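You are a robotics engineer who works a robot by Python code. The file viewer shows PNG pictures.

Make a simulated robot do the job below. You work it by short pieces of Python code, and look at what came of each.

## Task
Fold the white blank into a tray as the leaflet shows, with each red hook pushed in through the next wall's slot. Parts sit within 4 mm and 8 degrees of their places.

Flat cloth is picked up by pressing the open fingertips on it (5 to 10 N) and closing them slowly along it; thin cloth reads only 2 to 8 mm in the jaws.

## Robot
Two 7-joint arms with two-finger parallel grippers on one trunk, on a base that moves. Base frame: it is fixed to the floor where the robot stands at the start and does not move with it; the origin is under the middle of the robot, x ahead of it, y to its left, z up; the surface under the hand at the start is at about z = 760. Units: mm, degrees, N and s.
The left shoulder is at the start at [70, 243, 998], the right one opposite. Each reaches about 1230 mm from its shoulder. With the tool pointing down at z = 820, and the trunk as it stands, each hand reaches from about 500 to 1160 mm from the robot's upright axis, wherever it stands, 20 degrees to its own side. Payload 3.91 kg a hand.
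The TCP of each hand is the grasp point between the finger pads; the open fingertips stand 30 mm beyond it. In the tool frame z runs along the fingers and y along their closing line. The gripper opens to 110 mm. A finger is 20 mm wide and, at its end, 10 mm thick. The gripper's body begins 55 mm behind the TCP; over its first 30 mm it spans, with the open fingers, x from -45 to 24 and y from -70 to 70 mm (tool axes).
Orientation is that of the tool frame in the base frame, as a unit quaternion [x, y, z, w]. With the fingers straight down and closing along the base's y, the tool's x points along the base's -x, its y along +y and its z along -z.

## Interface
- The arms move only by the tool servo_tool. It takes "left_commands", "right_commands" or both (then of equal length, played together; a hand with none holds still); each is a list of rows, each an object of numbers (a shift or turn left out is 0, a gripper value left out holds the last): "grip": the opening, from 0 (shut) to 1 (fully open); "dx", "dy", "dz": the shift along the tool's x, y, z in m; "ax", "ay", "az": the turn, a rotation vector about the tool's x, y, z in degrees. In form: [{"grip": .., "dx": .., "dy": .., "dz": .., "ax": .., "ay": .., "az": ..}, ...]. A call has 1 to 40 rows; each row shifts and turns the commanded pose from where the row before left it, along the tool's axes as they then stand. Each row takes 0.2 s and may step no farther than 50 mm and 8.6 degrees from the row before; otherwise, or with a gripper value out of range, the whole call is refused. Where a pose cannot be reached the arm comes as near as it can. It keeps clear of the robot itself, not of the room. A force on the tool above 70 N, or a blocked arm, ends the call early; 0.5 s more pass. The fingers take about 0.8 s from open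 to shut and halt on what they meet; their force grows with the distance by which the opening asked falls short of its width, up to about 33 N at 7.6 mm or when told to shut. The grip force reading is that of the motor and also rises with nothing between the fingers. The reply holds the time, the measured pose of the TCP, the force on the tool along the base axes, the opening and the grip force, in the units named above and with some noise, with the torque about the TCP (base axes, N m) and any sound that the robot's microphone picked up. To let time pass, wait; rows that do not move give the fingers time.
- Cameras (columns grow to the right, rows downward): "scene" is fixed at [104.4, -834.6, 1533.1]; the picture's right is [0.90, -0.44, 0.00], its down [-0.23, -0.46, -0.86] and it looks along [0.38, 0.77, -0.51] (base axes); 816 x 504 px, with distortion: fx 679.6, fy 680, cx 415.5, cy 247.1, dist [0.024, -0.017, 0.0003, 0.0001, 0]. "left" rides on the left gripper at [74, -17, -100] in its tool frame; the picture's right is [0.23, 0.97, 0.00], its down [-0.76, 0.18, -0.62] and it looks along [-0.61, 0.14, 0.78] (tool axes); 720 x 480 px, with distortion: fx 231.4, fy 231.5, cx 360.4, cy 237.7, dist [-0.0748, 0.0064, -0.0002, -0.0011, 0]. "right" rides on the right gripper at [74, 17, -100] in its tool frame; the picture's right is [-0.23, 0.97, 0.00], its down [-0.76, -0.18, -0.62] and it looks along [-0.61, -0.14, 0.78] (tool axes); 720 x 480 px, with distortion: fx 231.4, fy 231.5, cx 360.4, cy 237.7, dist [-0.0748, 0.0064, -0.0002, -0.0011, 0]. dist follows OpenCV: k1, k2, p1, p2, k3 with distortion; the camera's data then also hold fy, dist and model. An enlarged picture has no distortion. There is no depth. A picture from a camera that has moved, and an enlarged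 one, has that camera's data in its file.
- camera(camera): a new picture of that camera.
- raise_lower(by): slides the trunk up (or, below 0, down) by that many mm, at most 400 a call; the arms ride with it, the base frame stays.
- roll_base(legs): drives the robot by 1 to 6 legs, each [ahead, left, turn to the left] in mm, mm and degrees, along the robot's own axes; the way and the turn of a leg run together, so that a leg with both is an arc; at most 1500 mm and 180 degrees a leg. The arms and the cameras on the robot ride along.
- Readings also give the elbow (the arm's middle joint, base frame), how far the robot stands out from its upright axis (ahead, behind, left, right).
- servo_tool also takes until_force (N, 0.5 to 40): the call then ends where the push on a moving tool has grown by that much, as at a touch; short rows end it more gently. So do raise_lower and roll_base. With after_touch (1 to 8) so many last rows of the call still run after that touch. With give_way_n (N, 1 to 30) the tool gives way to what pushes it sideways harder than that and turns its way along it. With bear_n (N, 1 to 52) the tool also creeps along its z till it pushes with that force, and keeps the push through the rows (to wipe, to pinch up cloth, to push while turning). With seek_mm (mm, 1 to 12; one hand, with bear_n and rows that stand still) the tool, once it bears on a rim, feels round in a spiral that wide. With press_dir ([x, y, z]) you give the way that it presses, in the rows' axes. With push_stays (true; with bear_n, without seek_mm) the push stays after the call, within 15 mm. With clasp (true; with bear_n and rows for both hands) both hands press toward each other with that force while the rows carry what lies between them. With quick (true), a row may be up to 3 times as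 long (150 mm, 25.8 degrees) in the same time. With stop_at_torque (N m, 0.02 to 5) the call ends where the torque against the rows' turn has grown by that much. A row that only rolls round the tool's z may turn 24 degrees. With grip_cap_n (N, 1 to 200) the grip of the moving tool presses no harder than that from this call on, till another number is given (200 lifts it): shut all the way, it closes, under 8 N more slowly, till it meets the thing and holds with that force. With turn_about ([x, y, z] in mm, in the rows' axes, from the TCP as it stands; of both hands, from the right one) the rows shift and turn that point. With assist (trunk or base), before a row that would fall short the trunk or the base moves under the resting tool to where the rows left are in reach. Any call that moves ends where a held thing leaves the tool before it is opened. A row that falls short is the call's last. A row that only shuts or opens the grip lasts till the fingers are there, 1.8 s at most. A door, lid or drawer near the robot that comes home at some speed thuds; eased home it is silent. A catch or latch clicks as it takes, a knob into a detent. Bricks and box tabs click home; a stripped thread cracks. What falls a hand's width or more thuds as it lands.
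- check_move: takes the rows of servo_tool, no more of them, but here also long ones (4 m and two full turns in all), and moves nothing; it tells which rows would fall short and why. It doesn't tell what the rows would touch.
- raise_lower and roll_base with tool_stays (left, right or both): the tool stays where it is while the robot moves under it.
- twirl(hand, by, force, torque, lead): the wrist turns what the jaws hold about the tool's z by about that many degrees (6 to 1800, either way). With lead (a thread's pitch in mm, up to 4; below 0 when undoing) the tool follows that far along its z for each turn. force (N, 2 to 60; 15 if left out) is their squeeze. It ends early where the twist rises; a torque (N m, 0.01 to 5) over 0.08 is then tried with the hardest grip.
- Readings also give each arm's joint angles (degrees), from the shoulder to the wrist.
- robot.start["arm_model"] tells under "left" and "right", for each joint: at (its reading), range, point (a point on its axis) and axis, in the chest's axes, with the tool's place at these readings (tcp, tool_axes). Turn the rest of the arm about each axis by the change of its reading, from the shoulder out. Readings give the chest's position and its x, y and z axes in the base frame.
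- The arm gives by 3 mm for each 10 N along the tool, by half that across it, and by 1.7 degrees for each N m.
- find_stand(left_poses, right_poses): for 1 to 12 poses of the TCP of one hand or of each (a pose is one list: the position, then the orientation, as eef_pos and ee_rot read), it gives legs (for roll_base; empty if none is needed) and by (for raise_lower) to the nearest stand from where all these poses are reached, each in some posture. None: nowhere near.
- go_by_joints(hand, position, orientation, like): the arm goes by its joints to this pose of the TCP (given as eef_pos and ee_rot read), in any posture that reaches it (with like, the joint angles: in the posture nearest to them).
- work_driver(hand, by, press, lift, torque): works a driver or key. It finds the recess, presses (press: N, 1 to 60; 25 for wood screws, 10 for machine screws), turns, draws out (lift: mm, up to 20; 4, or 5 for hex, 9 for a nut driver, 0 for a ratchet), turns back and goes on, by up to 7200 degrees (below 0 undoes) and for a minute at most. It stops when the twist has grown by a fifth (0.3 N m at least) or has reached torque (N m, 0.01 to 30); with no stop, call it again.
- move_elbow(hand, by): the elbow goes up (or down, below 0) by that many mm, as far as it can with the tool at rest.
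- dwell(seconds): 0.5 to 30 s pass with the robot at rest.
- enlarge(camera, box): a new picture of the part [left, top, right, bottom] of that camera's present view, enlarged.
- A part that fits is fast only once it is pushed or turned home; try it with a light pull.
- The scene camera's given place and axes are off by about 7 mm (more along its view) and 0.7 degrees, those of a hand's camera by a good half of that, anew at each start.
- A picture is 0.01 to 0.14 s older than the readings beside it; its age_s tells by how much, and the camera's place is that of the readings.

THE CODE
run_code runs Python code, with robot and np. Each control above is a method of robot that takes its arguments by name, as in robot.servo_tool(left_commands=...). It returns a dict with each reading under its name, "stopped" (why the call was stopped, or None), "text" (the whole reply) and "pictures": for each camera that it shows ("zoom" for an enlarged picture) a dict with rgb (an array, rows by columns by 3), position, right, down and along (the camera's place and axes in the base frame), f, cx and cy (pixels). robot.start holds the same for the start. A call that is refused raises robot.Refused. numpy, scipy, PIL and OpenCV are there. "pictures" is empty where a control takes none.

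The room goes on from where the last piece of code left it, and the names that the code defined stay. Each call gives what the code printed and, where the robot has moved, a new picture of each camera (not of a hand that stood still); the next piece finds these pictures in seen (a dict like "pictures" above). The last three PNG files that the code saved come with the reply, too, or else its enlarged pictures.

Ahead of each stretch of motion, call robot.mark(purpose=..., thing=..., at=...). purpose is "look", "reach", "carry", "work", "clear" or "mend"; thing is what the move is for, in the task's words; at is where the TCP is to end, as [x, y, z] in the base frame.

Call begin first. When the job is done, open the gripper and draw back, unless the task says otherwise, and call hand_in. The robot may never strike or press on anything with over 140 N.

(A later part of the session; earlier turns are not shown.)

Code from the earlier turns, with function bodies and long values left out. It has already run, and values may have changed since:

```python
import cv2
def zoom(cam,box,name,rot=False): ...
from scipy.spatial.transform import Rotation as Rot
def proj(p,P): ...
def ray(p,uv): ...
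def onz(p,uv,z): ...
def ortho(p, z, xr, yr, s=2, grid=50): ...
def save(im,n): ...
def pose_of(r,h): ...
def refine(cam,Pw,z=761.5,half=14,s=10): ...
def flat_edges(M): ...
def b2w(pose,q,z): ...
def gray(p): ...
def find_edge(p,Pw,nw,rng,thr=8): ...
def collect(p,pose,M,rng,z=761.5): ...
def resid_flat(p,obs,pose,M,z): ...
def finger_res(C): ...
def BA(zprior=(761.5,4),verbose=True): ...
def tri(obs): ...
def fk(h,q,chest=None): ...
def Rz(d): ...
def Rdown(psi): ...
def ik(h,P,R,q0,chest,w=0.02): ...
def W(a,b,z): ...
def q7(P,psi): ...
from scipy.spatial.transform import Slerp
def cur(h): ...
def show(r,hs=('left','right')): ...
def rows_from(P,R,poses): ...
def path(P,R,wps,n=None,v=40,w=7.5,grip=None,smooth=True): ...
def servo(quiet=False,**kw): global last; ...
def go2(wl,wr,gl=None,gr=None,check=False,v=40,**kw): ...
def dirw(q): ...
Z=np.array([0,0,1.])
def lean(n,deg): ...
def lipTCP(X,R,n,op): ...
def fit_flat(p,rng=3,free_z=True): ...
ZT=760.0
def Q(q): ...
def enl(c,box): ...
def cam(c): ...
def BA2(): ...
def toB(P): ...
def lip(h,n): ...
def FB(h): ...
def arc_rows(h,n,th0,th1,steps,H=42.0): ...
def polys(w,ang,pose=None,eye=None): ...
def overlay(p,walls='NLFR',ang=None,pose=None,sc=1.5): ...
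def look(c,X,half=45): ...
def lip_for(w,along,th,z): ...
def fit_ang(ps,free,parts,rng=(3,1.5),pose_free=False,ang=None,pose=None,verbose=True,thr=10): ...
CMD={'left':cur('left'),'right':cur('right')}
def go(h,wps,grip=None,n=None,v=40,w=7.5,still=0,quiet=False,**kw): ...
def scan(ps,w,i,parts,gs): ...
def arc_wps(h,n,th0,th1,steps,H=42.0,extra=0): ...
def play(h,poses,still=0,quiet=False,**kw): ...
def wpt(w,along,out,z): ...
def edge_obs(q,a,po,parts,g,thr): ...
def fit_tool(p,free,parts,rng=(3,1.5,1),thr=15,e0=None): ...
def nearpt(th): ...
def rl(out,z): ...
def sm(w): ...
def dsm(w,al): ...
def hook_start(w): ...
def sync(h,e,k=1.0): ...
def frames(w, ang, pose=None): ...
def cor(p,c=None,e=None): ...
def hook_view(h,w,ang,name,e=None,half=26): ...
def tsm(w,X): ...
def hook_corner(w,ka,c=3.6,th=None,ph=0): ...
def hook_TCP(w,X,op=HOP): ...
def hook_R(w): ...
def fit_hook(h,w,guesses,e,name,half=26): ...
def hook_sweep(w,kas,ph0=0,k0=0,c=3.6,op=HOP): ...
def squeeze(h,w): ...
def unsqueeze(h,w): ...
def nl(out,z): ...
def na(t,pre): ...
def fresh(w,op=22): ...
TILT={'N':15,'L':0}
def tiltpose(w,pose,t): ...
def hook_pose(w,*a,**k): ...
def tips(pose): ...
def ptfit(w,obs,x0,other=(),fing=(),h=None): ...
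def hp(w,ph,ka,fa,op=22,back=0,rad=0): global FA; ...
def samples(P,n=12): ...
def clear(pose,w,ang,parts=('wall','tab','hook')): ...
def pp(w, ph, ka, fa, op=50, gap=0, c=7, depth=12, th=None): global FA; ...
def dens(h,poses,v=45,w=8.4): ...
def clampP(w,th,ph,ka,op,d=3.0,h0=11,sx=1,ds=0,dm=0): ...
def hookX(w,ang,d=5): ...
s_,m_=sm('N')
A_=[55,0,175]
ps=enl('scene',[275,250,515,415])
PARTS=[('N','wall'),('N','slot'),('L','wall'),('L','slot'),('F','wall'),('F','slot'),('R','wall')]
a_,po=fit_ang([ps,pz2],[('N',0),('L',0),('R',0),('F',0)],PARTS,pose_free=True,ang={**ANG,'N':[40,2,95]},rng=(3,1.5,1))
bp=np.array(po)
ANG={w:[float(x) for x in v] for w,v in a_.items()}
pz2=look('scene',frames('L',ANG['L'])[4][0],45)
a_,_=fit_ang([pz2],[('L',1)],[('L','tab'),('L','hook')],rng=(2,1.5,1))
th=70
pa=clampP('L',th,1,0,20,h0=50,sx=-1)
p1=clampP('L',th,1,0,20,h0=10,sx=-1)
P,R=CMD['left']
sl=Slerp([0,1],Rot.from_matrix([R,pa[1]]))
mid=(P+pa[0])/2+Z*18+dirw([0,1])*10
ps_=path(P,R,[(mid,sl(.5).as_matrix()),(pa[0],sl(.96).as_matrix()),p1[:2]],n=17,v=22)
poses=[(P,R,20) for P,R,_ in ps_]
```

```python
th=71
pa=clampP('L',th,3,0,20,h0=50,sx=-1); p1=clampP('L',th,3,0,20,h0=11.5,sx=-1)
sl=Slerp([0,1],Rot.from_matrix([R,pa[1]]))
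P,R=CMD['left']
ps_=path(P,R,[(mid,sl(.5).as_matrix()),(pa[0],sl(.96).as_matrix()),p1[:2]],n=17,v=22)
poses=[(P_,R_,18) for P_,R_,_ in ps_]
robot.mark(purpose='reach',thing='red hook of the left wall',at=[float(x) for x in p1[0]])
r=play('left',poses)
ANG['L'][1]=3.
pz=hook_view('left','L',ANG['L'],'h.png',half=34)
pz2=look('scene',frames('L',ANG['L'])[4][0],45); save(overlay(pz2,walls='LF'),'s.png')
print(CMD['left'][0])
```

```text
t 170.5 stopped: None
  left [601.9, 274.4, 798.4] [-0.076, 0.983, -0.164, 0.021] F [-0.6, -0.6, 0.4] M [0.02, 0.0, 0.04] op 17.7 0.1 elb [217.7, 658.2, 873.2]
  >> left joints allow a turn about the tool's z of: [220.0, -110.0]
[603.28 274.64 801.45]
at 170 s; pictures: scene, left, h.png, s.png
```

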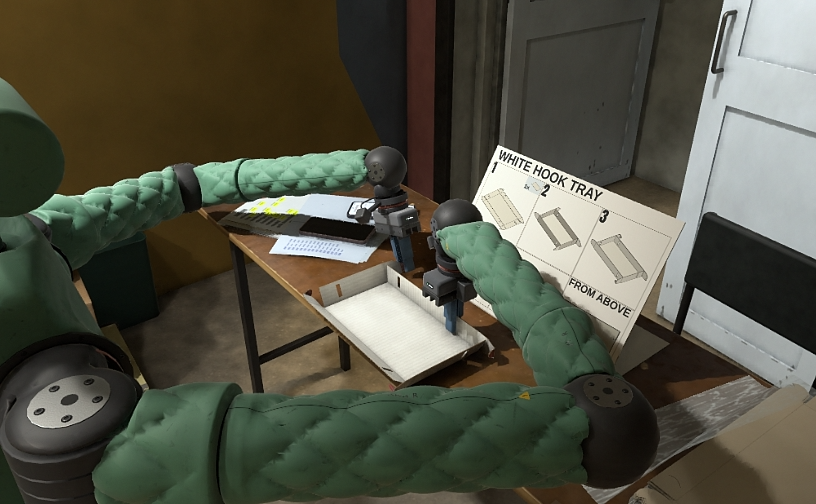

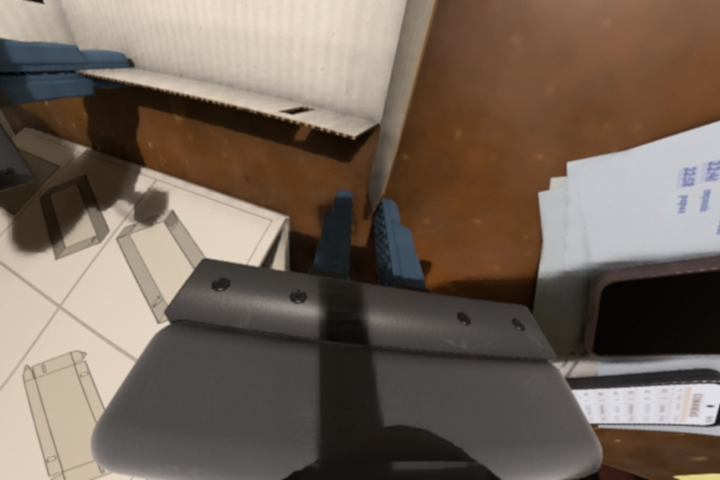

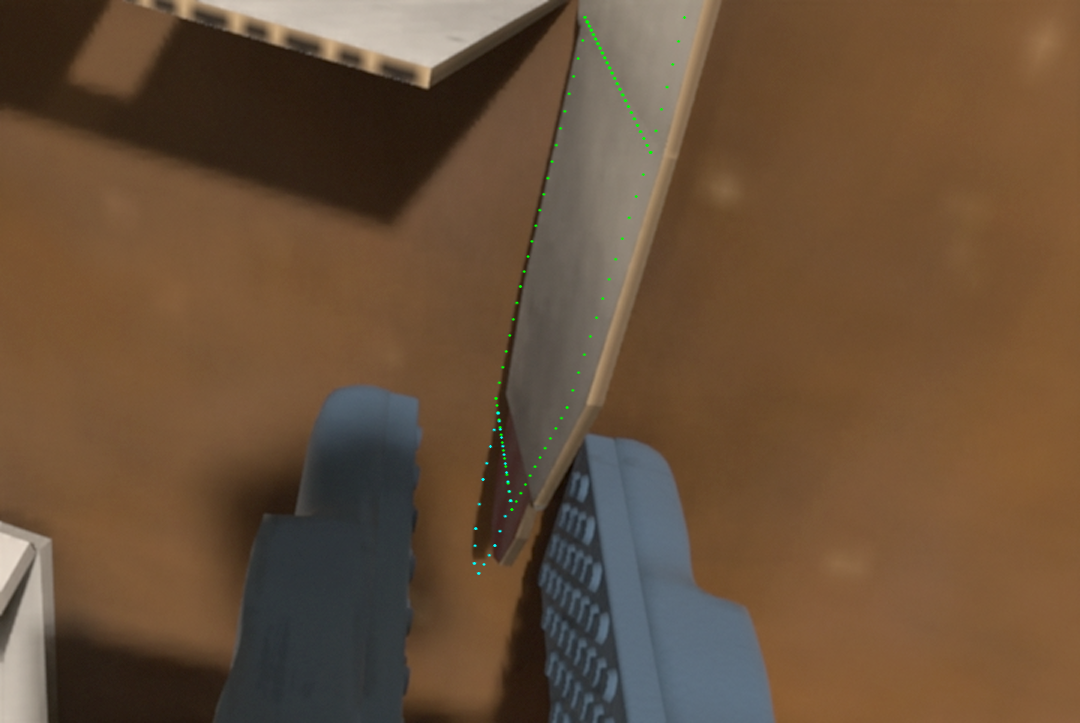

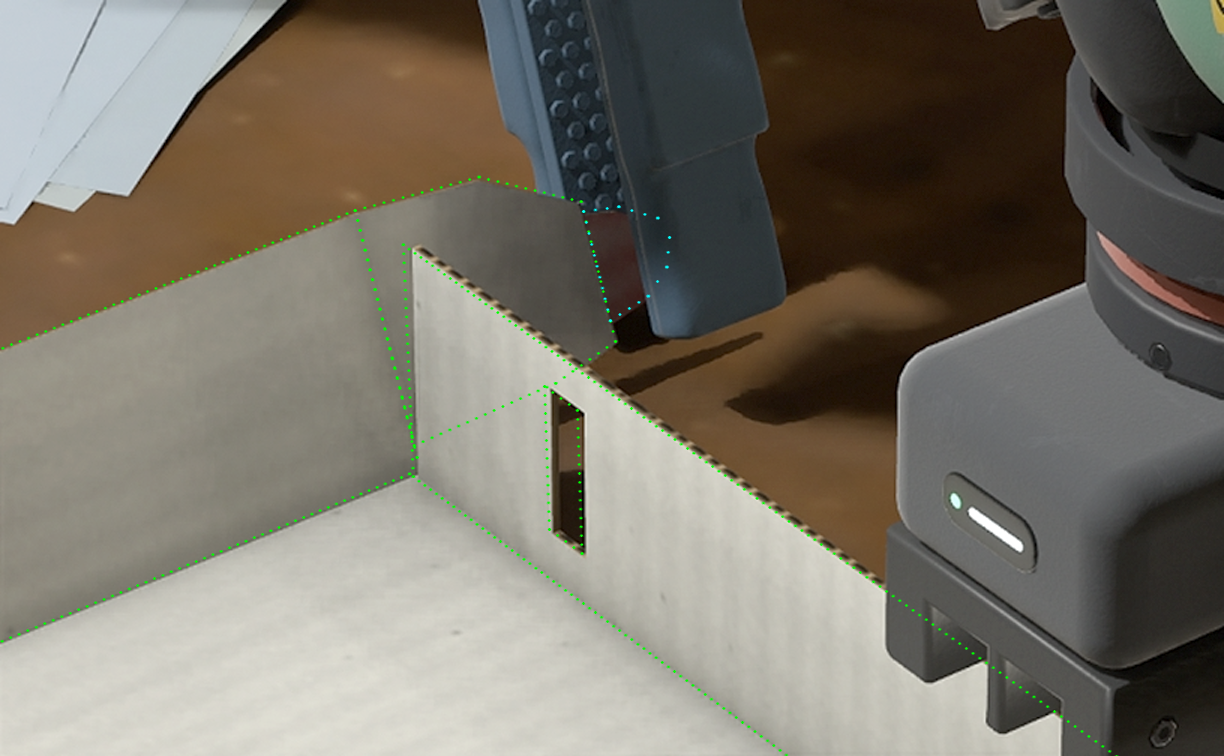

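```python
pl=enl('left',[240,60,480,260])
e,a2=fit_tool(pl,[('L',0),('L',1),('F',0)],[('L','wall'),('L','tab'),('L','hook'),('F','wall'),('F','slot')])
pl['e']=e; save(overlay(pl,walls='LF',ang=a2),'h.png')
Pt,Rt=cur('left'); Pt=Pt+e[3:]; print(Pt,CMD['left'][0],a2)
print(((polys('L',a2['L'])['hook']-Pt)@Rt).round(1))
```

```text
tool fit 56 inl 48 [ 0.94  0.22  0.77 -1.19  1.16  1.71 64.97 -0.46 90.84]
[600.71 275.56 800.11] [603.28 274.64 801.45] {'F': [np.float64(90.84495522974231), -1.9069946968322273, 96.55287627953417], 'R': [65.40188069030563, -1.0, 95.0], 'N': [40.308370296601005, 4.683988589064036, 101.08654160986762], 'L': [np.float64(64.9694794563033), np.float64(-0.4642838922726482), 0.0]}
[[10.7  1.8 29.7]
 [ 3.3  2.4 28.2]
 [-1.1  3.  24.9]
 [-2.8  3.6 20.6]
 [-1.5  3.9 17.1]
 [ 4.7  3.9 13.2]
 [10.9  3.6 11.9]]
at 170 s; pictures: h.png
```

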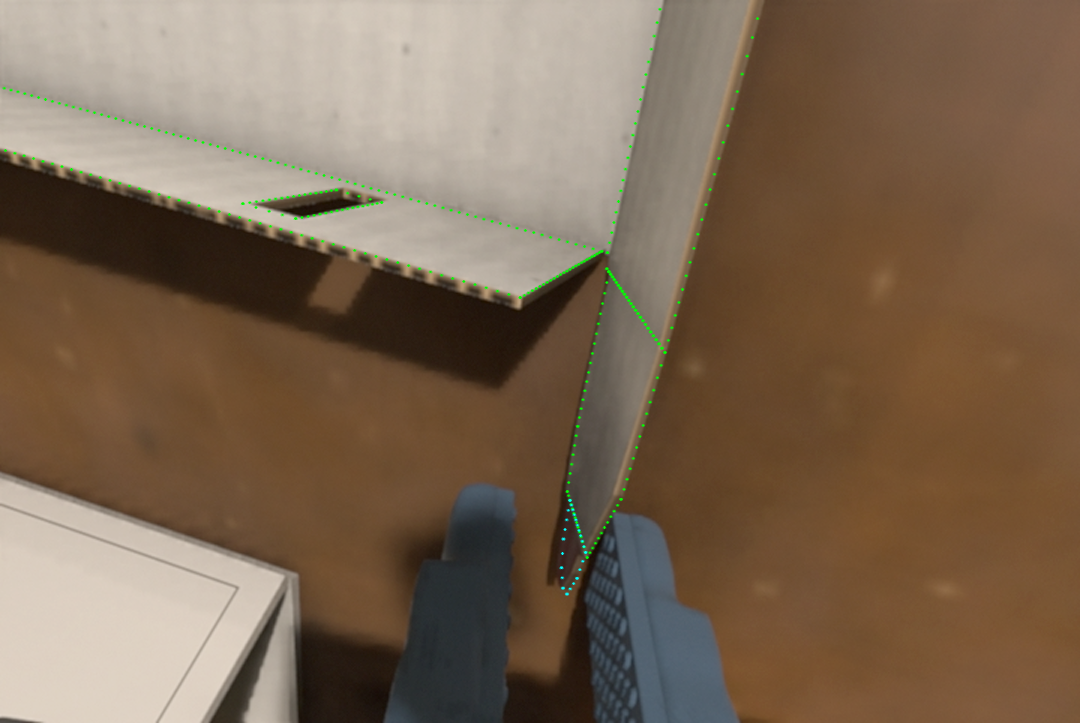

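```python
ANG['L']=[66.,0.,0.]; s_,m_=sm('L'); off=s_*1.9
def cl_(ka,ph=3): 
    P,R,_=clampP('L',71,ph,ka,0,h0=11.5,sx=-1); return (P+off,R,0)
poses=[cl_(ka,3+min(2,ka/15)) for ka in [4,11.5,19,27,35,43,51,59,67,75,82]]
robot.mark(purpose='work',thing='red hook of the left wall',at=[float(x) for x in poses[-1][0]])
r=play('left',[cl_(0)[:2]+(18,),cl_(0)],still=1)
if r['left_opening']<3 and r['left_gripper_force']>10:
    r=play('left',[p[:2] for p in poses],until_force=14)
A_=[71,5,82]
pz=hook_view('left','L',A_,'h.png',half=40)
pz2=look('scene',frames('L',ANG['L'])[4][0],45); save(overlay(pz2,walls='LF',ang={**ANG,'L':A_}),'s.png')
```

```text
t 171.9 stopped: None
  left [603.9, 276.6, 798.1] [-0.076, 0.983, -0.166, 0.02] F [0.48, -0.46, -0.23] M [0.02, -0.03, 0.03] op 0.8 18.0 elb [219.0, 661.5, 872.8]
  >> left joints allow a turn about the tool's z of: [220.0, -110.0]
t 174.6 stopped: None
  left [595.8, 260.6, 803.4] [0.601, 0.782, -0.11, 0.125] F [-1.1, -0.2, -1.2] M [-0.07, -0.01, 0.0] op 0.8 18.2 elb [220.5, 657.3, 876.5]
  >> left joints allow a turn about the tool's z of: [140.0, -200.0]
at 175 s; pictures: scene, left, h.png, s.png
```

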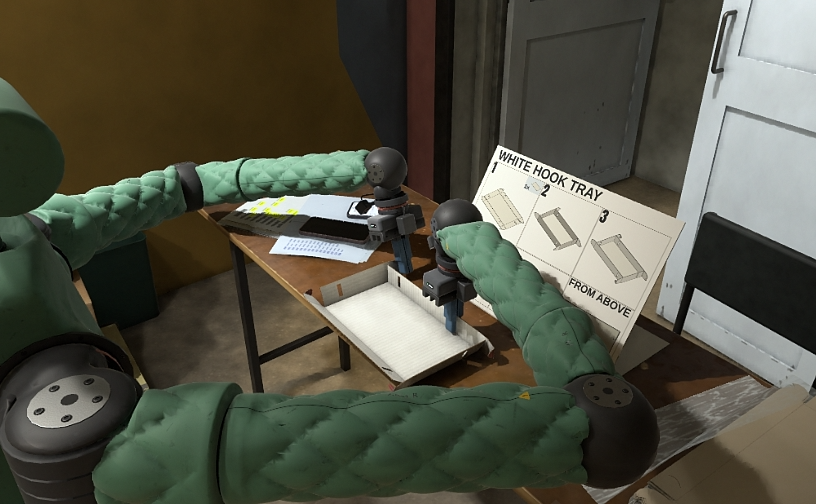

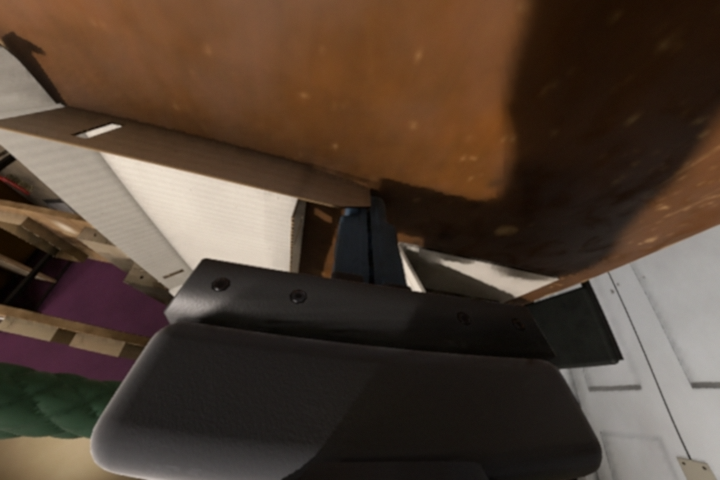

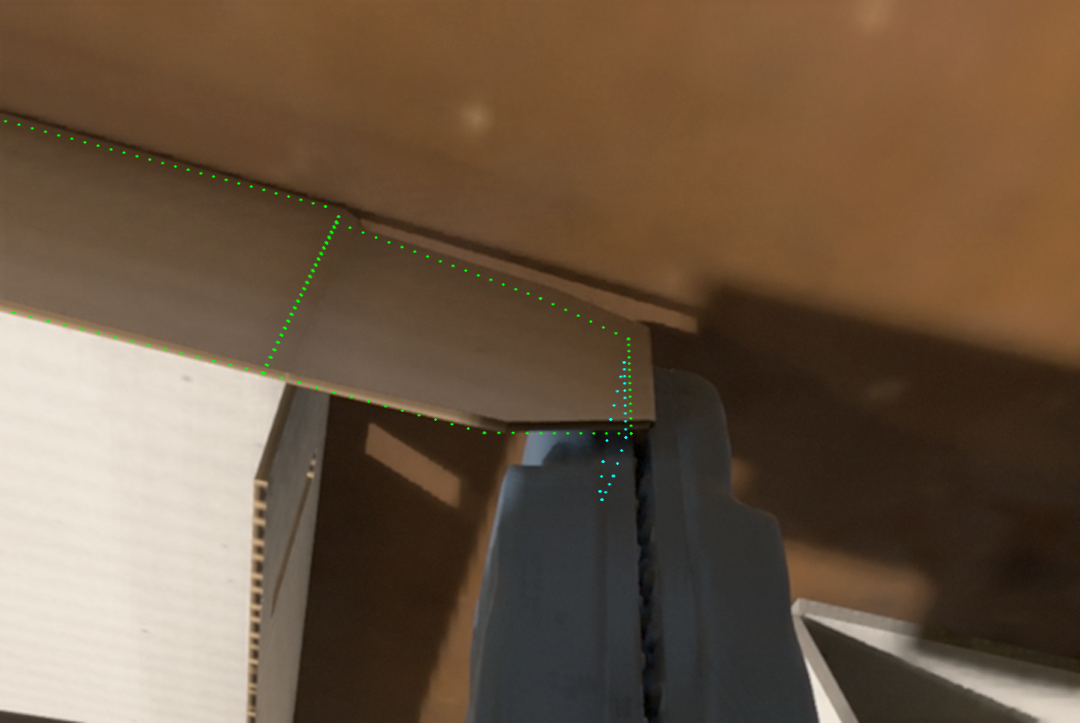

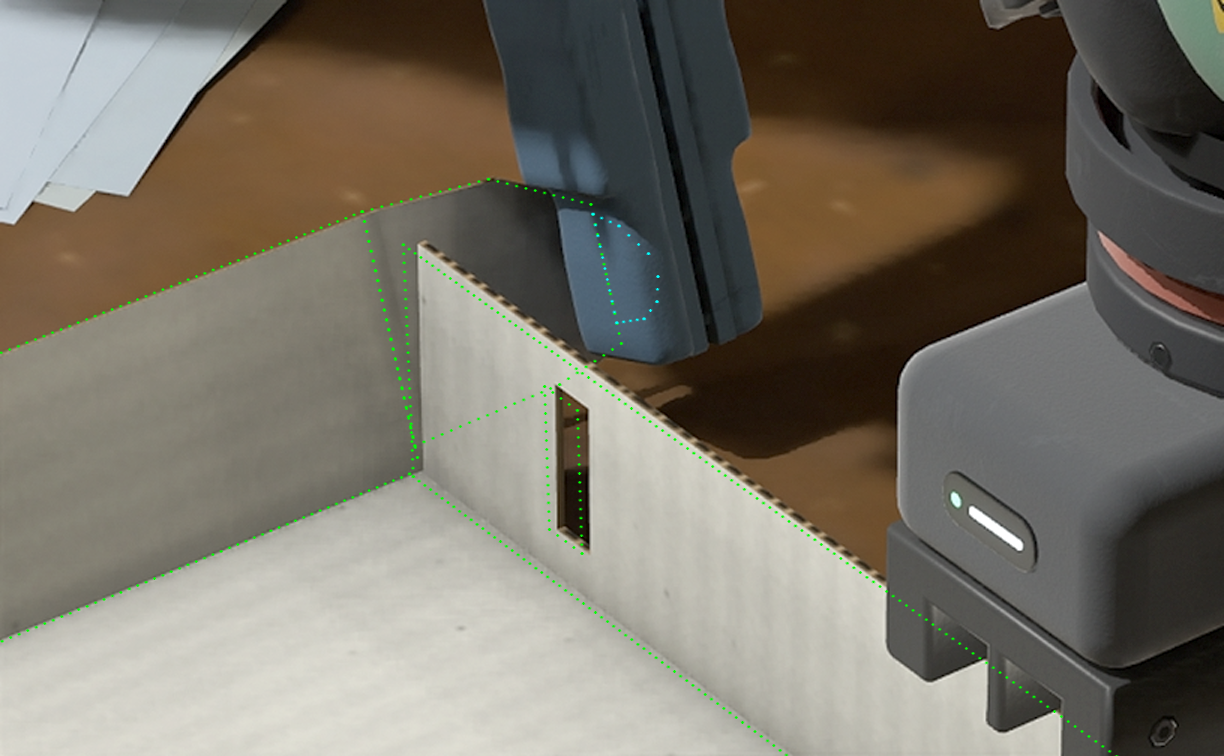

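```python
q=cor(pl); d=ray(q,np.array([[297/1.5,574/1.5]]))[0]; X=q['position']+d*(ZT-q['position'][2])/d[2]; print('leaflet corner',toB(X))
TILT['L']=19
P0,R0=CMD['left']
pre=hook_pose('L',40,3,3.6,24,196,7); pre=(pre[0]+off,)+pre[1:]
sl=Slerp([0,1],Rot.from_matrix([R0,pre[1]])); mu=frames('L',[71,0,0])[2][2]
ps_=path(P0,R0,[(P0+mu*10+s_*4,sl(.1).as_matrix()),(P0+mu*6+s_*24,sl(.45).as_matrix()),(pre[0]+s_*2+mu*12,sl(.8).as_matrix()),pre[:2]],n=10,v=12)
ops=np.interp(range(10),[0,4,9],[13,13,24])
poses=[(P0,R0,13),(P0+mu*1,R0,13)]+[(P,R,op) for (P,R,_),op in zip(ps_,ops)]
cl=[[min(clear((p[0]-off,)+p[1:],'L',a).values()) for a in ([66,0,40],[66,5,40],[69,5,35],[69,5,45])] for p in poses[2:]]
print(cl); print([tips(p)[:,2].min().round(1) for p in poses],[tips(p)[:,0].max().round(1) for p in poses],[tips(p)[:,1].min().round(1) for p in poses])
print([round(np.linalg.norm([r_['ax'],r_['ay'],r_['az']]),1) for r_ in rows_from(P0,R0,poses)])
```

```text
leaflet corner [163.87  80.25   0.  ]
[[3.7, -0.4, -0.7, -1.0], [7.3, 3.8, 3.2, 3.2], [8.3, 7.0, 6.3, 5.4], [10.5, 6.4, 6.1, 4.7], [9.7, 6.5, 5.9, 5.5], [7.5, 5.2, 4.5, 4.4], [6.8, 5.1, 4.3, 4.6], [6.4, 5.2, 4.5, 5.0], [4.8, 4.2, 3.4, 4.9], [4.5, 4.3, 3.6, 5.4]]
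[np.float64(14.2), np.float64(14.6), np.float64(15.7), np.float64(16.3), np.float64(15.3), np.float64(14.4), np.float64(12.9), np.float64(10.5), np.float64(8.1), np.float64(5.6), np.float64(3.2), np.float64(1.8)] [np.float64(136.2), np.float64(136.2), np.float64(139.0), np.float64(145.5), np.float64(152.4), np.float64(159.0), np.float64(163.4), np.float64(166.0), np.float64(168.0), np.float64(168.4), np.float64(165.7), np.float64(164.3)] [np.float64(117.8), np.float64(116.8), np.float64(111.5), np.float64(106.2), np.float64(105.8), np.float64(105.6), np.float64(107.7), np.float64(111.5), np.float64(115.6), np.float64(120.1), np.float64(125.6), np.float64(127.9)]
[np.float64(0.0), np.float64(0.0), np.float64(3.9), np.float64(7.9), np.float64(7.9), np.float64(7.9), np.float64(7.9), np.float64(7.9), np.float64(7.9), np.float64(7.9), np.float64(7.9), np.float64(3.9)]
at 175 s; pictures: none, as the robot has not moved
```

```python
uL=frames('L',[71,0,0])[1]; off2=off+uL*3.5
poses=[(P+uL*3.5*i/11,R,op) for i,(P,R,op) in enumerate(poses)]
robot.mark(purpose='reach',thing='red hook of the left wall',at=[float(x) for x in poses[-1][0]])
r=play('left',poses)
ANG['L']=[67,3,38]
ps=enl('scene',[275,250,515,415]); pz2=look('scene',frames('L',ANG['L'])[4][0],45)
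a_,po=fit_ang([ps,pz2],[('N',0),('L',0),('R',0),('F',0)],PARTS,pose_free=True,rng=(3,1.5,1))
bp=np.array(po); yaw=bp[2]
pl=enl('left',[240,40,480,240])
e,a2=fit_tool(pl,[('L',0),('L',1),('L',2),('F',0)],[('L','wall'),('L','tab'),('L','hook'),('F','wall'),('F','slot')])
pz=hook_view('left','L',a2['L'],'h.png',e=e,half=30)
save(overlay(pz2,walls='LF',ang=a2),'s.png')
Pt,Rt=cur('left'); Pt=Pt+e[3:]; print(Pt,CMD['left'][0],(Pt-CMD['left'][0])@np.stack([s_,mu,uL],1))
print(((polys('L',a2['L'])['hook']-Pt)@Rt).round(1))
```

```text
t 178.0 stopped: None
  left [618.5, 290.4, 797.7] [0.032, 0.985, -0.164, 0.04] F [0.0, 0.7, 0.4] M [-0.01, -0.02, -0.02] op 24.8 0.0 elb [218.2, 661.4, 876.0]
  >> left joints allow a turn about the tool's z of: [210.0, -130.0]
fit 180 inl 175 {'N0': 40.6, 'L0': 68.3, 'R0': 65.3, 'F0': 90.9} [509.02  99.86  11.69]
tool fit 55 inl 53 [-0.04 -0.13  0.23 -0.04 -0.32  1.11 69.22  1.03 43.27 90.04]
[618.46 290.08 798.81] [620.5  288.57 801.28] [-1.68 -2.61 -1.72]
[[ 25.4 -17.9  32. ]
 [ 18.9 -21.5  30.4]
 [ 15.  -23.6  27. ]
 [ 13.6 -24.3  22.7]
 [ 14.6 -23.6  19.1]
 [ 20.1 -20.5  15.3]
 [ 25.5 -17.5  14.1]]
at 178 s; pictures: scene, left, h.png, s.png
```

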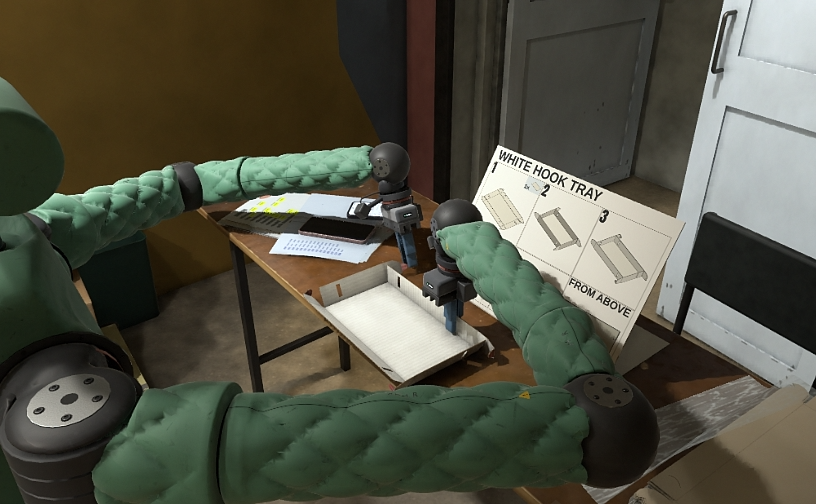

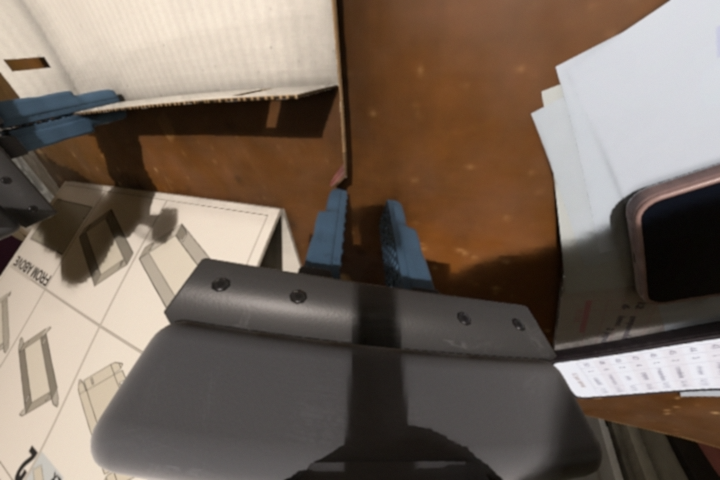

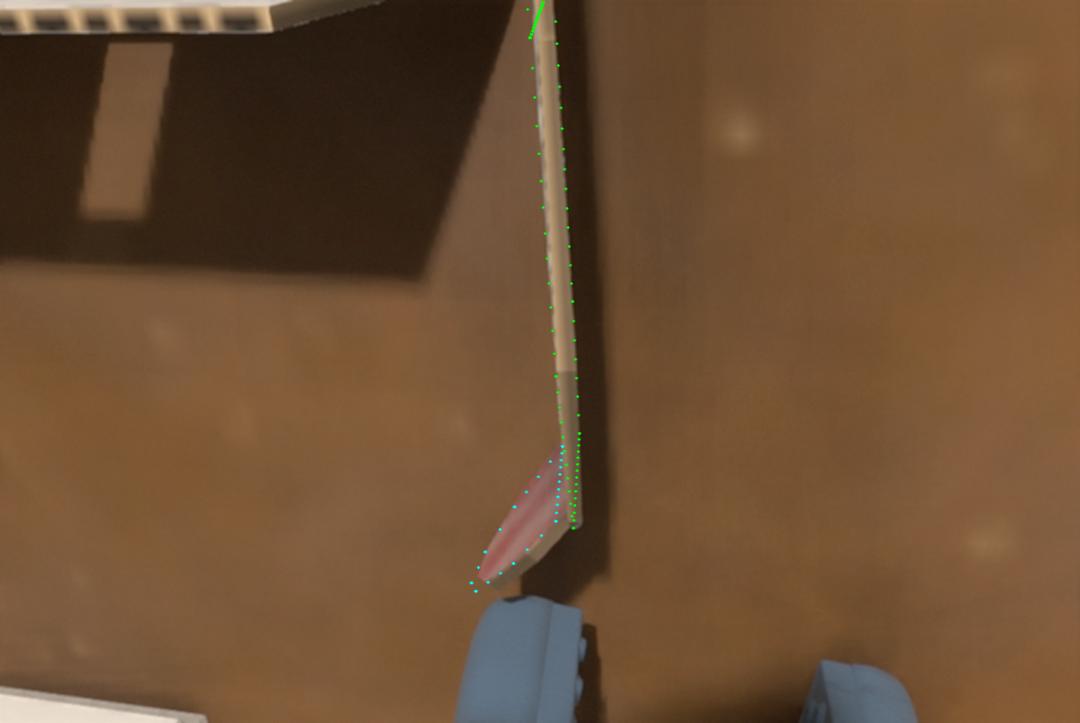

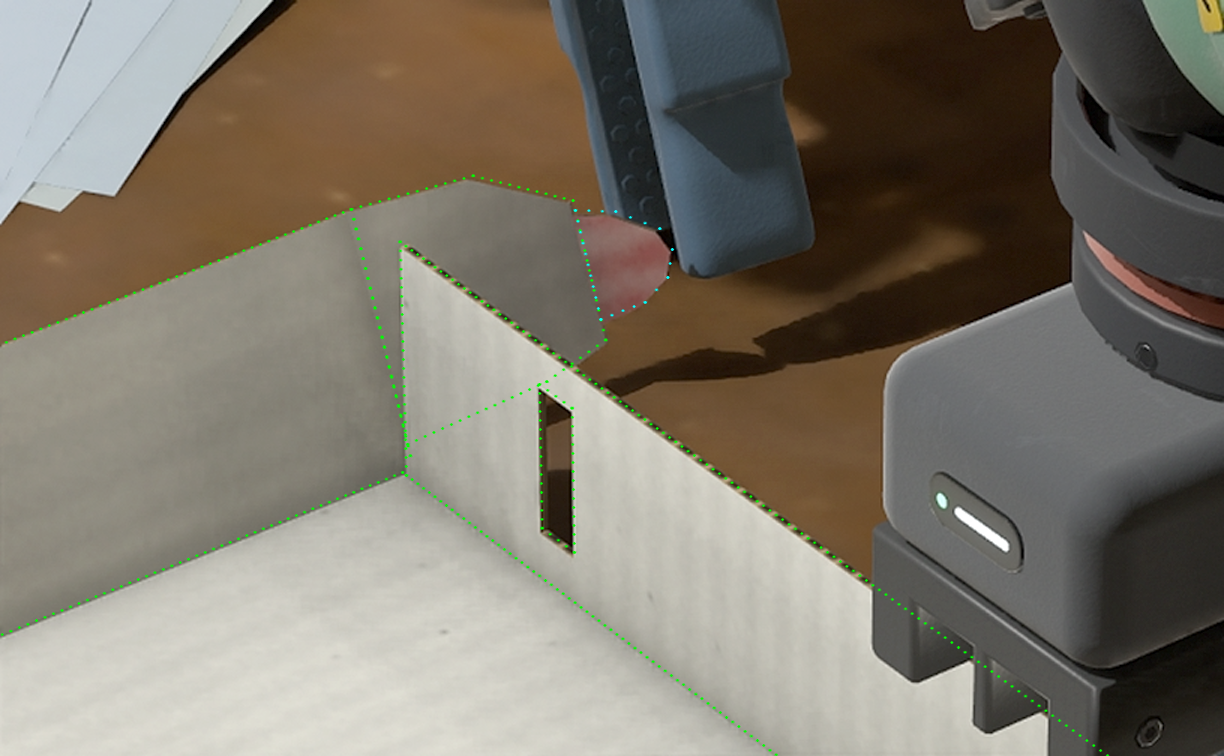

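```python
sync('left',e,0.85)
ANG['L']=[68.7,1.,41.]; ph0,k0=ANG['L'][1:]
spec=[(k0,ph0,3.4,24,196,1.5),(k0+4,ph0,3.4,24,196,0),(62,ph0+2,3.8,22,194,0),(80,ph0+2,4.2,22,191,0),(97,ph0+1,4.6,21,187,0),(113,ph0,5,21,181,0),(129,0,5,21,175,0)]
poses=[hook_pose('L',*s) for s in spec]; poses=[(P+uL*3,R,op) for P,R,op in poses]
print([tips(p)[:,2].min().round(1) for p in poses])
poses=[(P+uL*max(0,3.5-tips((P,R,op))[:,2].min()),R,op) for P,R,op in poses]
robot.mark(purpose='work',thing='red hook of the left wall',at=[float(x) for x in poses[-1][0]])
r=play('left',poses)
A_=[68,-2,128]
pz=hook_view('left','L',A_,'h.png',e=e,half=30)
```

```text
[np.float64(5.0), np.float64(5.6), np.float64(7.5), np.float64(7.9), np.float64(7.9), np.float64(7.3), np.float64(6.2)]
t 180.0 stopped: None
  left [595.6, 279.0, 801.0] [-0.142, 0.976, -0.165, 0.007] F [0.4, 1.1, -0.9] M [0.0, -0.02, 0.01] op 22.1 0.0 elb [212.4, 664.0, 873.7]
  >> left joints allow a turn about the tool's z of: [230.0, -110.0]
at 180 s; pictures: scene, left, h.png
```

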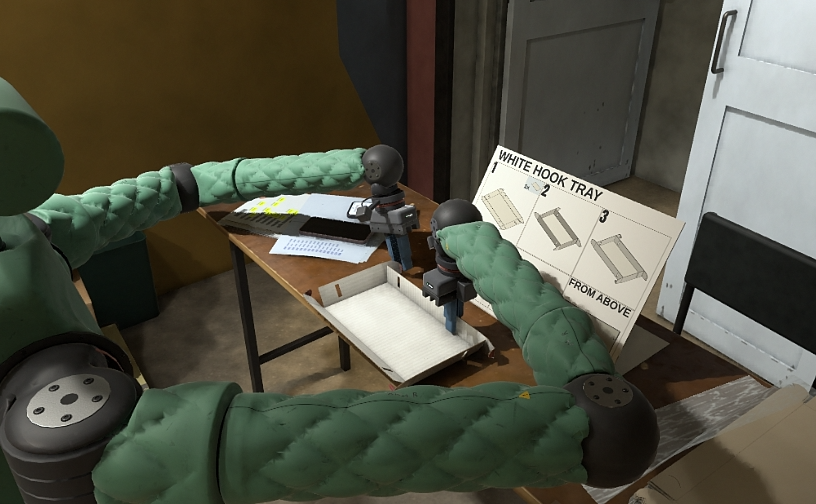

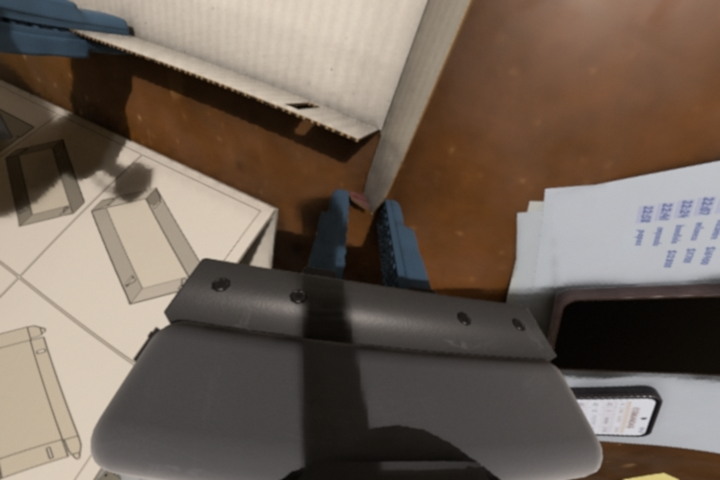

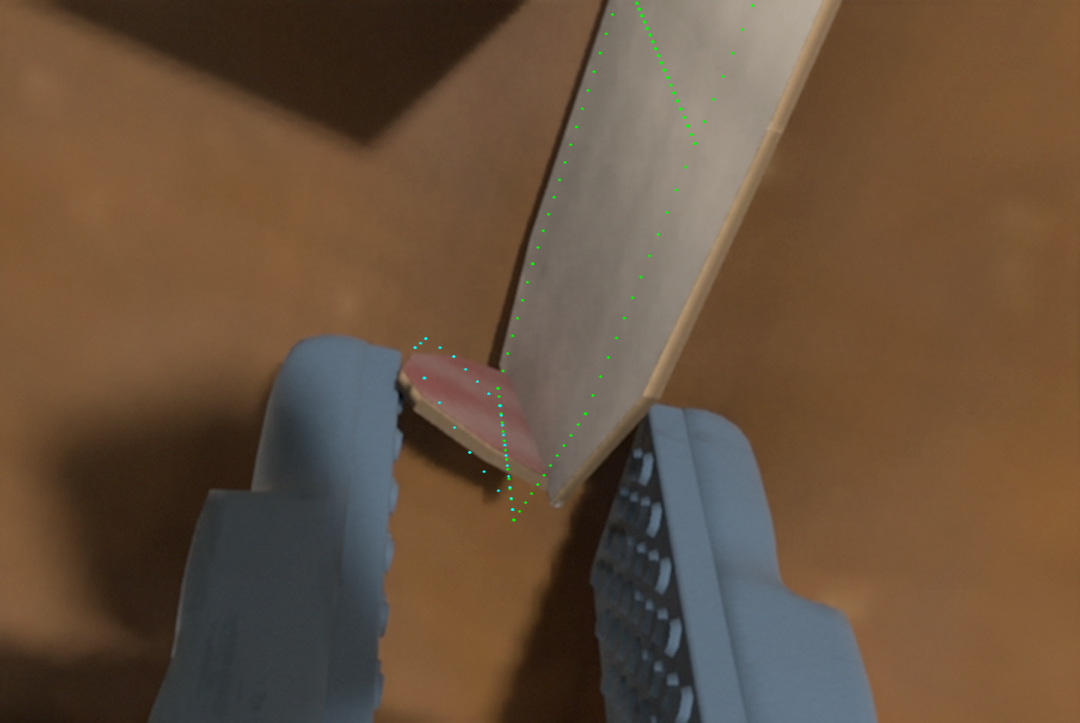

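```python
pl=enl('left',[240,60,480,260]); ANG['L']=[57,2,115]
e,a2=fit_tool(pl,[('L',0),('L',1),('L',2),('F',0)],[('L','wall'),('L','tab'),('L','hook'),('F','wall'),('F','slot')])
Pt,Rt=cur('left'); Pt=Pt+e[3:]; H=((polys('L',a2['L'])['hook']-Pt)@Rt); print(H.round(1))
dx=float(np.clip(H[0,0]-1.5,3,7)); print(dx)
P,R=CMD['left']
poses=[(P-s_*dx*.45,R,17),(P-s_*dx*.8+mu*.5,R,13),(P-s_*dx+mu*1.5,R,5)]
robot.mark(purpose='work',thing='red hook of the left wall',at=[float(x) for x in poses[-1][0]])
r=play('left',poses,still=2)
pz=hook_view('left','L',[65,0,175],'h.png',e=e,half=30)
```

```text
tool fit 62 inl 58 [  0.41  -0.09   0.02   1.05   0.93   1.03  59.63  -0.61 110.42  90.6 ]
[[  5.6  -1.9  33.5]
 [  8.7  -8.3  30.6]
 [ 10.5 -11.5  26.6]
 [ 11.2 -12.2  22. ]
 [ 10.7 -10.4  18.7]
 [  8.   -4.1  16. ]
 [  5.4   1.6  15.9]]
4.130204789729279
t 181.3 stopped: None
  left [592.8, 276.9, 801.2] [-0.143, 0.976, -0.167, 0.007] F [0.37, -0.32, 0.58] M [-0.04, -0.03, 0.0] op 5.2 0.0 elb [214.9, 665.0, 871.4]
  >> left joints allow a turn about the tool's z of: [230.0, -100.0]
at 181 s; pictures: scene, left, h.png
```

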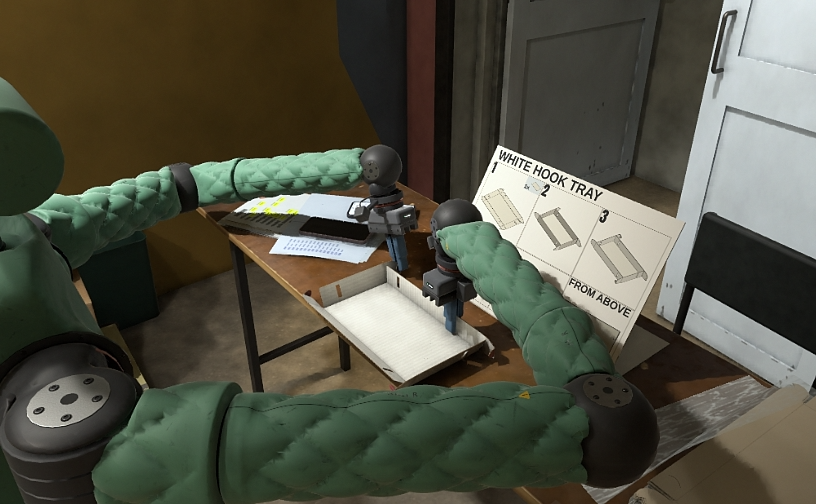

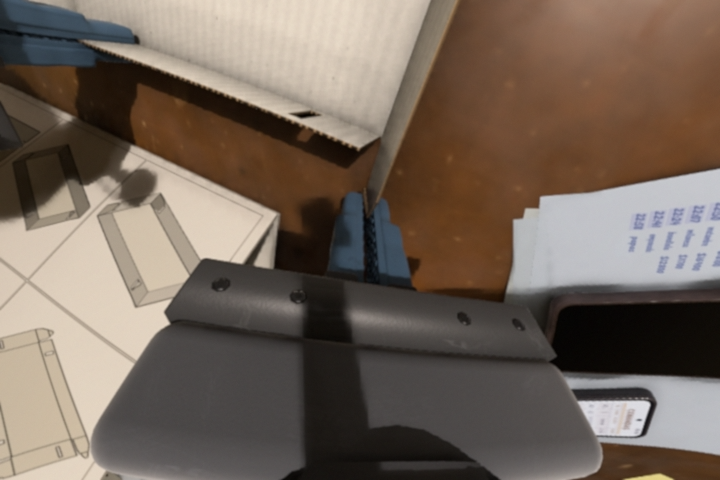

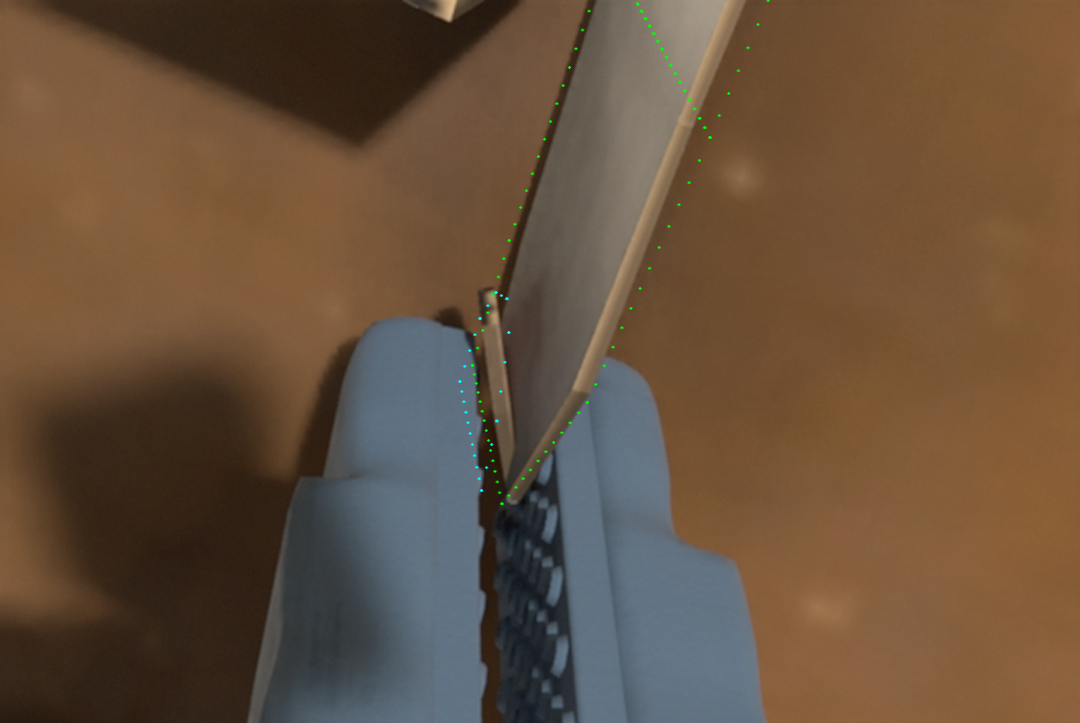

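```python
def cornerP(w,al,dm=0,ds=0,op=44,s1=-22,ztip=9,inner=True,dz=0):
    s,m=sm(w); O=frames(w,[90,0,0])[3][0]+.8*m; O=np.array([O[0],O[1],ZT])
    P1=O+s*(s1+ds)+m*(-1.6+dm); d=dsm(w,al); x=dsm(w,al+90)
    P=P1+d*op/2-x*10+Z*(ztip+30+dz)
    xx=x if inner else -x
    return (P,np.stack([xx,np.cross(-Z,xx),-Z],1),op)
def tabang(al,op=44,s1=-22):
    p=np.array([s1,-1.6])+op*np.array([np.cos(np.radians(al)),np.sin(np.radians(al))]); r=np.linalg.norm(p)
    return np.degrees(np.arctan2(p[1],p[0])+np.arcsin(1.6/r)),r
Pr,Rr=cur('right'); camR=Pr+Rr@[81,19,-109]
for al in (20,25,30,35,40,45,50,55,57.5):
    p=cornerP('L',al); print(al,np.round(tabang(al),1),np.linalg.norm(p[0]+p[1]@[81,-19,-109]-camR).round(1),clear(p,'L',[90,tabang(al)[0],92]))
print(robot.check_move(left_commands=rows_from(*CMD['left'],[cornerP('L',30,dm=-45),cornerP('L',30),cornerP('L',45),cornerP('L',57)]))['text'])
p=enl('scene',[335,150,515,290]); q=cor(p); im=p['rgb'].copy()
for h,sg in (('left',-1),('right',1)):
    P,R=cur(h)
    for X in ([74,17*sg,-100],[84,17*sg,-100],[94,17*sg,-100],[104,17*sg,-100],[114,17*sg,-100]):
        uv=proj(q,P+R@X); cv2.circle(im,tuple(int(round(v)) for v in np.ravel(uv)),2,(255,0,0),-1)
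save(cv2.resize(im,None,fx=1.5,fy=1.5),'s.png')
```

```text
20 [38.7 23.6] 56.5 {'+wall': 0.0, '+tab': 20.7, '+hook': 55.9, '-wall': 22.3, '-tab': 0.0, '-hook': 6.9}
25 [47.3 24.7] 59.2 {'+wall': 0.0, '+tab': 20.1, '+hook': 53.8, '-wall': 22.9, '-tab': 0.0, '-hook': 6.7}
30 [55.2 26. ] 63.2 {'+wall': 0.0, '+tab': 19.4, '+hook': 51.7, '-wall': 23.7, '-tab': 0.0, '-hook': 6.3}
35 [62.6 27.5] 68.2 {'+wall': 0.0, '+tab': 18.5, '+hook': 49.5, '-wall': 24.7, '-tab': 0.0, '-hook': 6.0}
40 [69.5 29.1] 73.8 {'+wall': 0.0, '+tab': 17.5, '+hook': 47.4, '-wall': 25.8, '-tab': 0.0, '-hook': 5.5}
45 [75.8 30.9] 80.1 {'+wall': 0.0, '+tab': 16.3, '+hook': 45.3, '-wall': 27.1, '-tab': 0.0, '-hook': 4.8}
50 [81.7 32.7] 86.7 {'+wall': 0.0, '+tab': 15.0, '+hook': 43.2, '-wall': 28.4, '-tab': 0.0, '-hook': 3.9}
55 [87.3 34.6] 93.6 {'+wall': 0.0, '+tab': 13.6, '+hook': 41.2, '-wall': 29.9, '-tab': 0.0, '-hook': 2.9}
57.5 [89.9 35.5] 97.1 {'+wall': 0.0, '+tab': 12.8, '+hook': 40.2, '-wall': 30.7, '-tab': 0.0, '-hook': 2.4}
every row is in reach
at 181 s; pictures: scene, s.png
```

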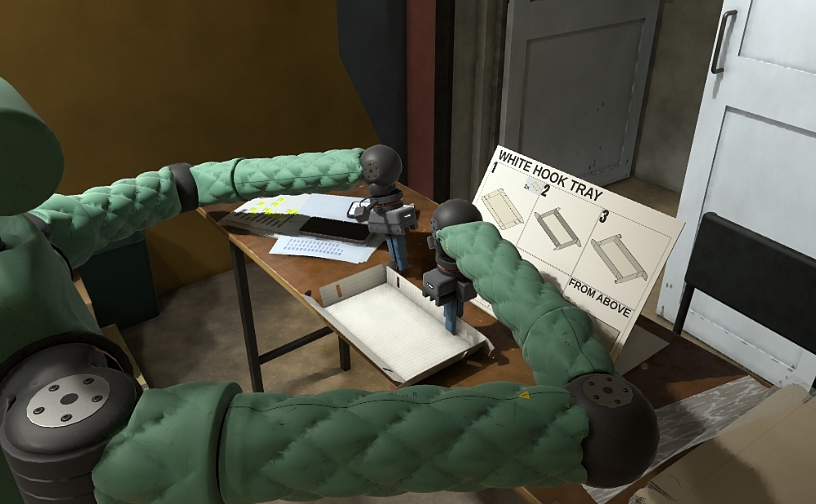

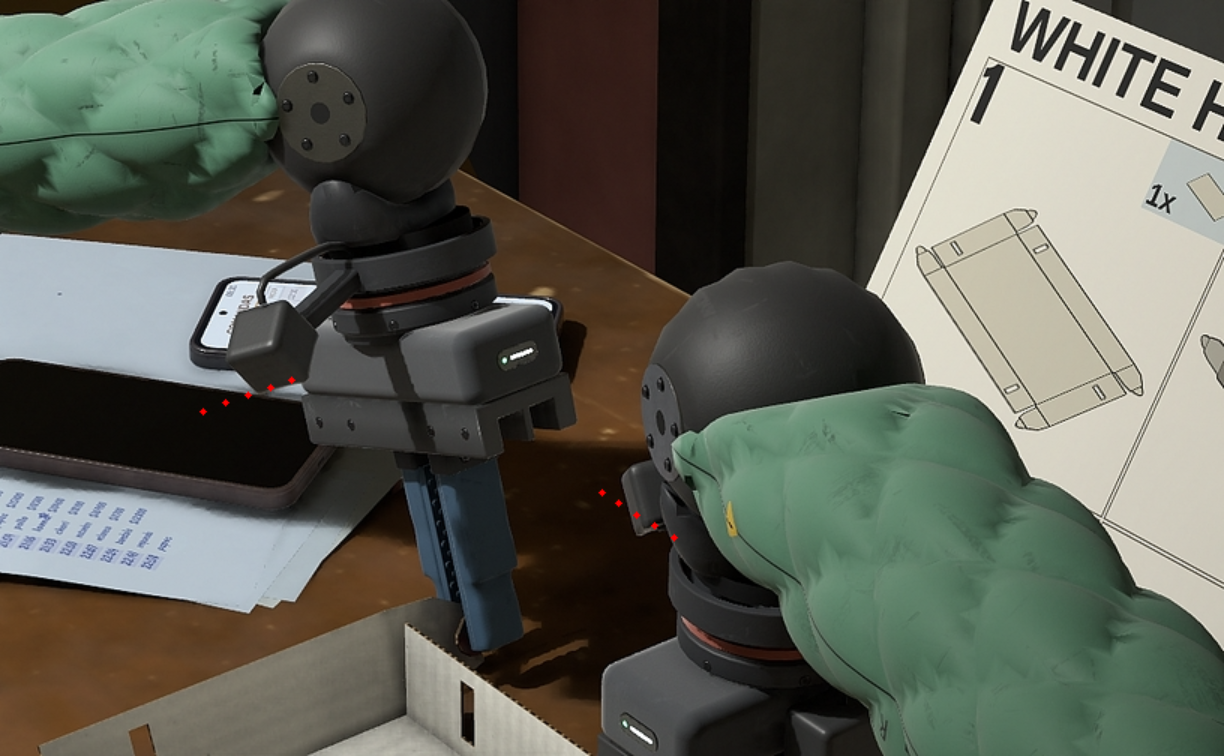

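```python
P0,R0=CMD['left']; ANG['L']=[68,0,92]
pre=cornerP('L',33,dm=-52,ds=6)
sl=Slerp([0,1],Rot.from_matrix([R0,pre[1]]))
a0=[(P0+s_*1,R0,15),(P0+s_*4,R0,23),(P0+s_*11+Z*1,R0,23)]
ps_=path(a0[-1][0],R0,[(P0+s_*19-m_*6+Z*3,sl(.12).as_matrix()),(P0+s_*17-m_*34+Z*3,sl(.42).as_matrix()),(P0-s_*4-m_*44+Z*1,sl(.7).as_matrix()),pre[:2]],n=11,v=16)
ops=np.interp(range(11),[0,5,10],[23,23,44])
poses=a0+[(P,R,op) for (P,R,_),op in zip(ps_,ops)]
cl=[min(min(clear(p,'L',a).values()) for a in ([66,0,92],[70,3,88],[62,-2,92])) for p in poses[3:]]
print(cl,[tips(p)[:,2].min().round(1) for p in poses],[round(np.linalg.norm([r_['ax'],r_['ay'],r_['az']]),1) for r_ in rows_from(P0,R0,poses)])
print([ (p[0][1]).round() for p in poses])
if min(cl)>2:
    robot.mark(purpose='reach',thing='left wall and its tab',at=[float(x) for x in pre[0]])
    r=play('left',poses)
    pl=enl('left',[200,20,500,220])
    e,a2=fit_tool(pl,[('L',0),('L',1),('L',2),('F',0)],[('L','wall'),('L','tab'),('L','hook'),('F','wall'),('F','slot')])
    pl['e']=e; save(overlay(pl,walls='LF',ang=a2),'h.png')
    pz2=look('scene',frames('L',ANG['L'])[3][0],55); save(overlay(pz2,walls='LF',ang=a2),'s.png')
    Pt,Rt=cur('left'); print((Pt+e[3:]-CMD['left'][0])@np.stack([s_,m_,Z],1))
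```

```text
[5.2, 11.1, 11.9, 15.7, 18.7, 17.1, 17.3, 15.6, 11.3, 7.1, 4.8] [np.float64(7.7), np.float64(6.4), np.float64(7.4), np.float64(8.3), np.float64(9.8), np.float64(10.2), np.float64(10.6), np.float64(10.9), np.float64(10.8), np.float64(10.5), np.float64(10.1), np.float64(9.5), np.float64(9.1), np.float64(9.0)] [np.float64(0.0), np.float64(0.0), np.float64(0.0), np.float64(2.8), np.float64(5.5), np.float64(5.5), np.float64(5.5), np.float64(5.5), np.float64(5.5), np.float64(5.5), np.float64(5.5), np.float64(5.5), np.float64(5.5), np.float64(2.8)]
[np.float64(277.0), np.float64(278.0), np.float64(279.0), np.float64(282.0), np.float64(289.0), np.float64(298.0), np.float64(307.0), np.float64(314.0), np.float64(316.0), np.float64(318.0), np.float64(316.0), np.float64(311.0), np.float64(306.0), np.float64(303.0)]
t 184.5 stopped: None
  left [556.1, 302.0, 798.6] [-0.562, 0.827, 0.0, 0.0] F [-0.5, -0.3, 0.0] M [0.01, 0.01, -0.05] op 44.1 0.2 elb [219.5, 666.6, 902.0]
  >> left joints allow a turn about the tool's z of: [290.0, -50.0]
tool fit 68 inl 62 [ 0.45  0.36 -0.45  1.3  -0.49  2.16 65.4   0.19 77.79 89.58]
[2.61 2.03 1.76]
at 185 s; pictures: scene, left, h.png, s.png
```

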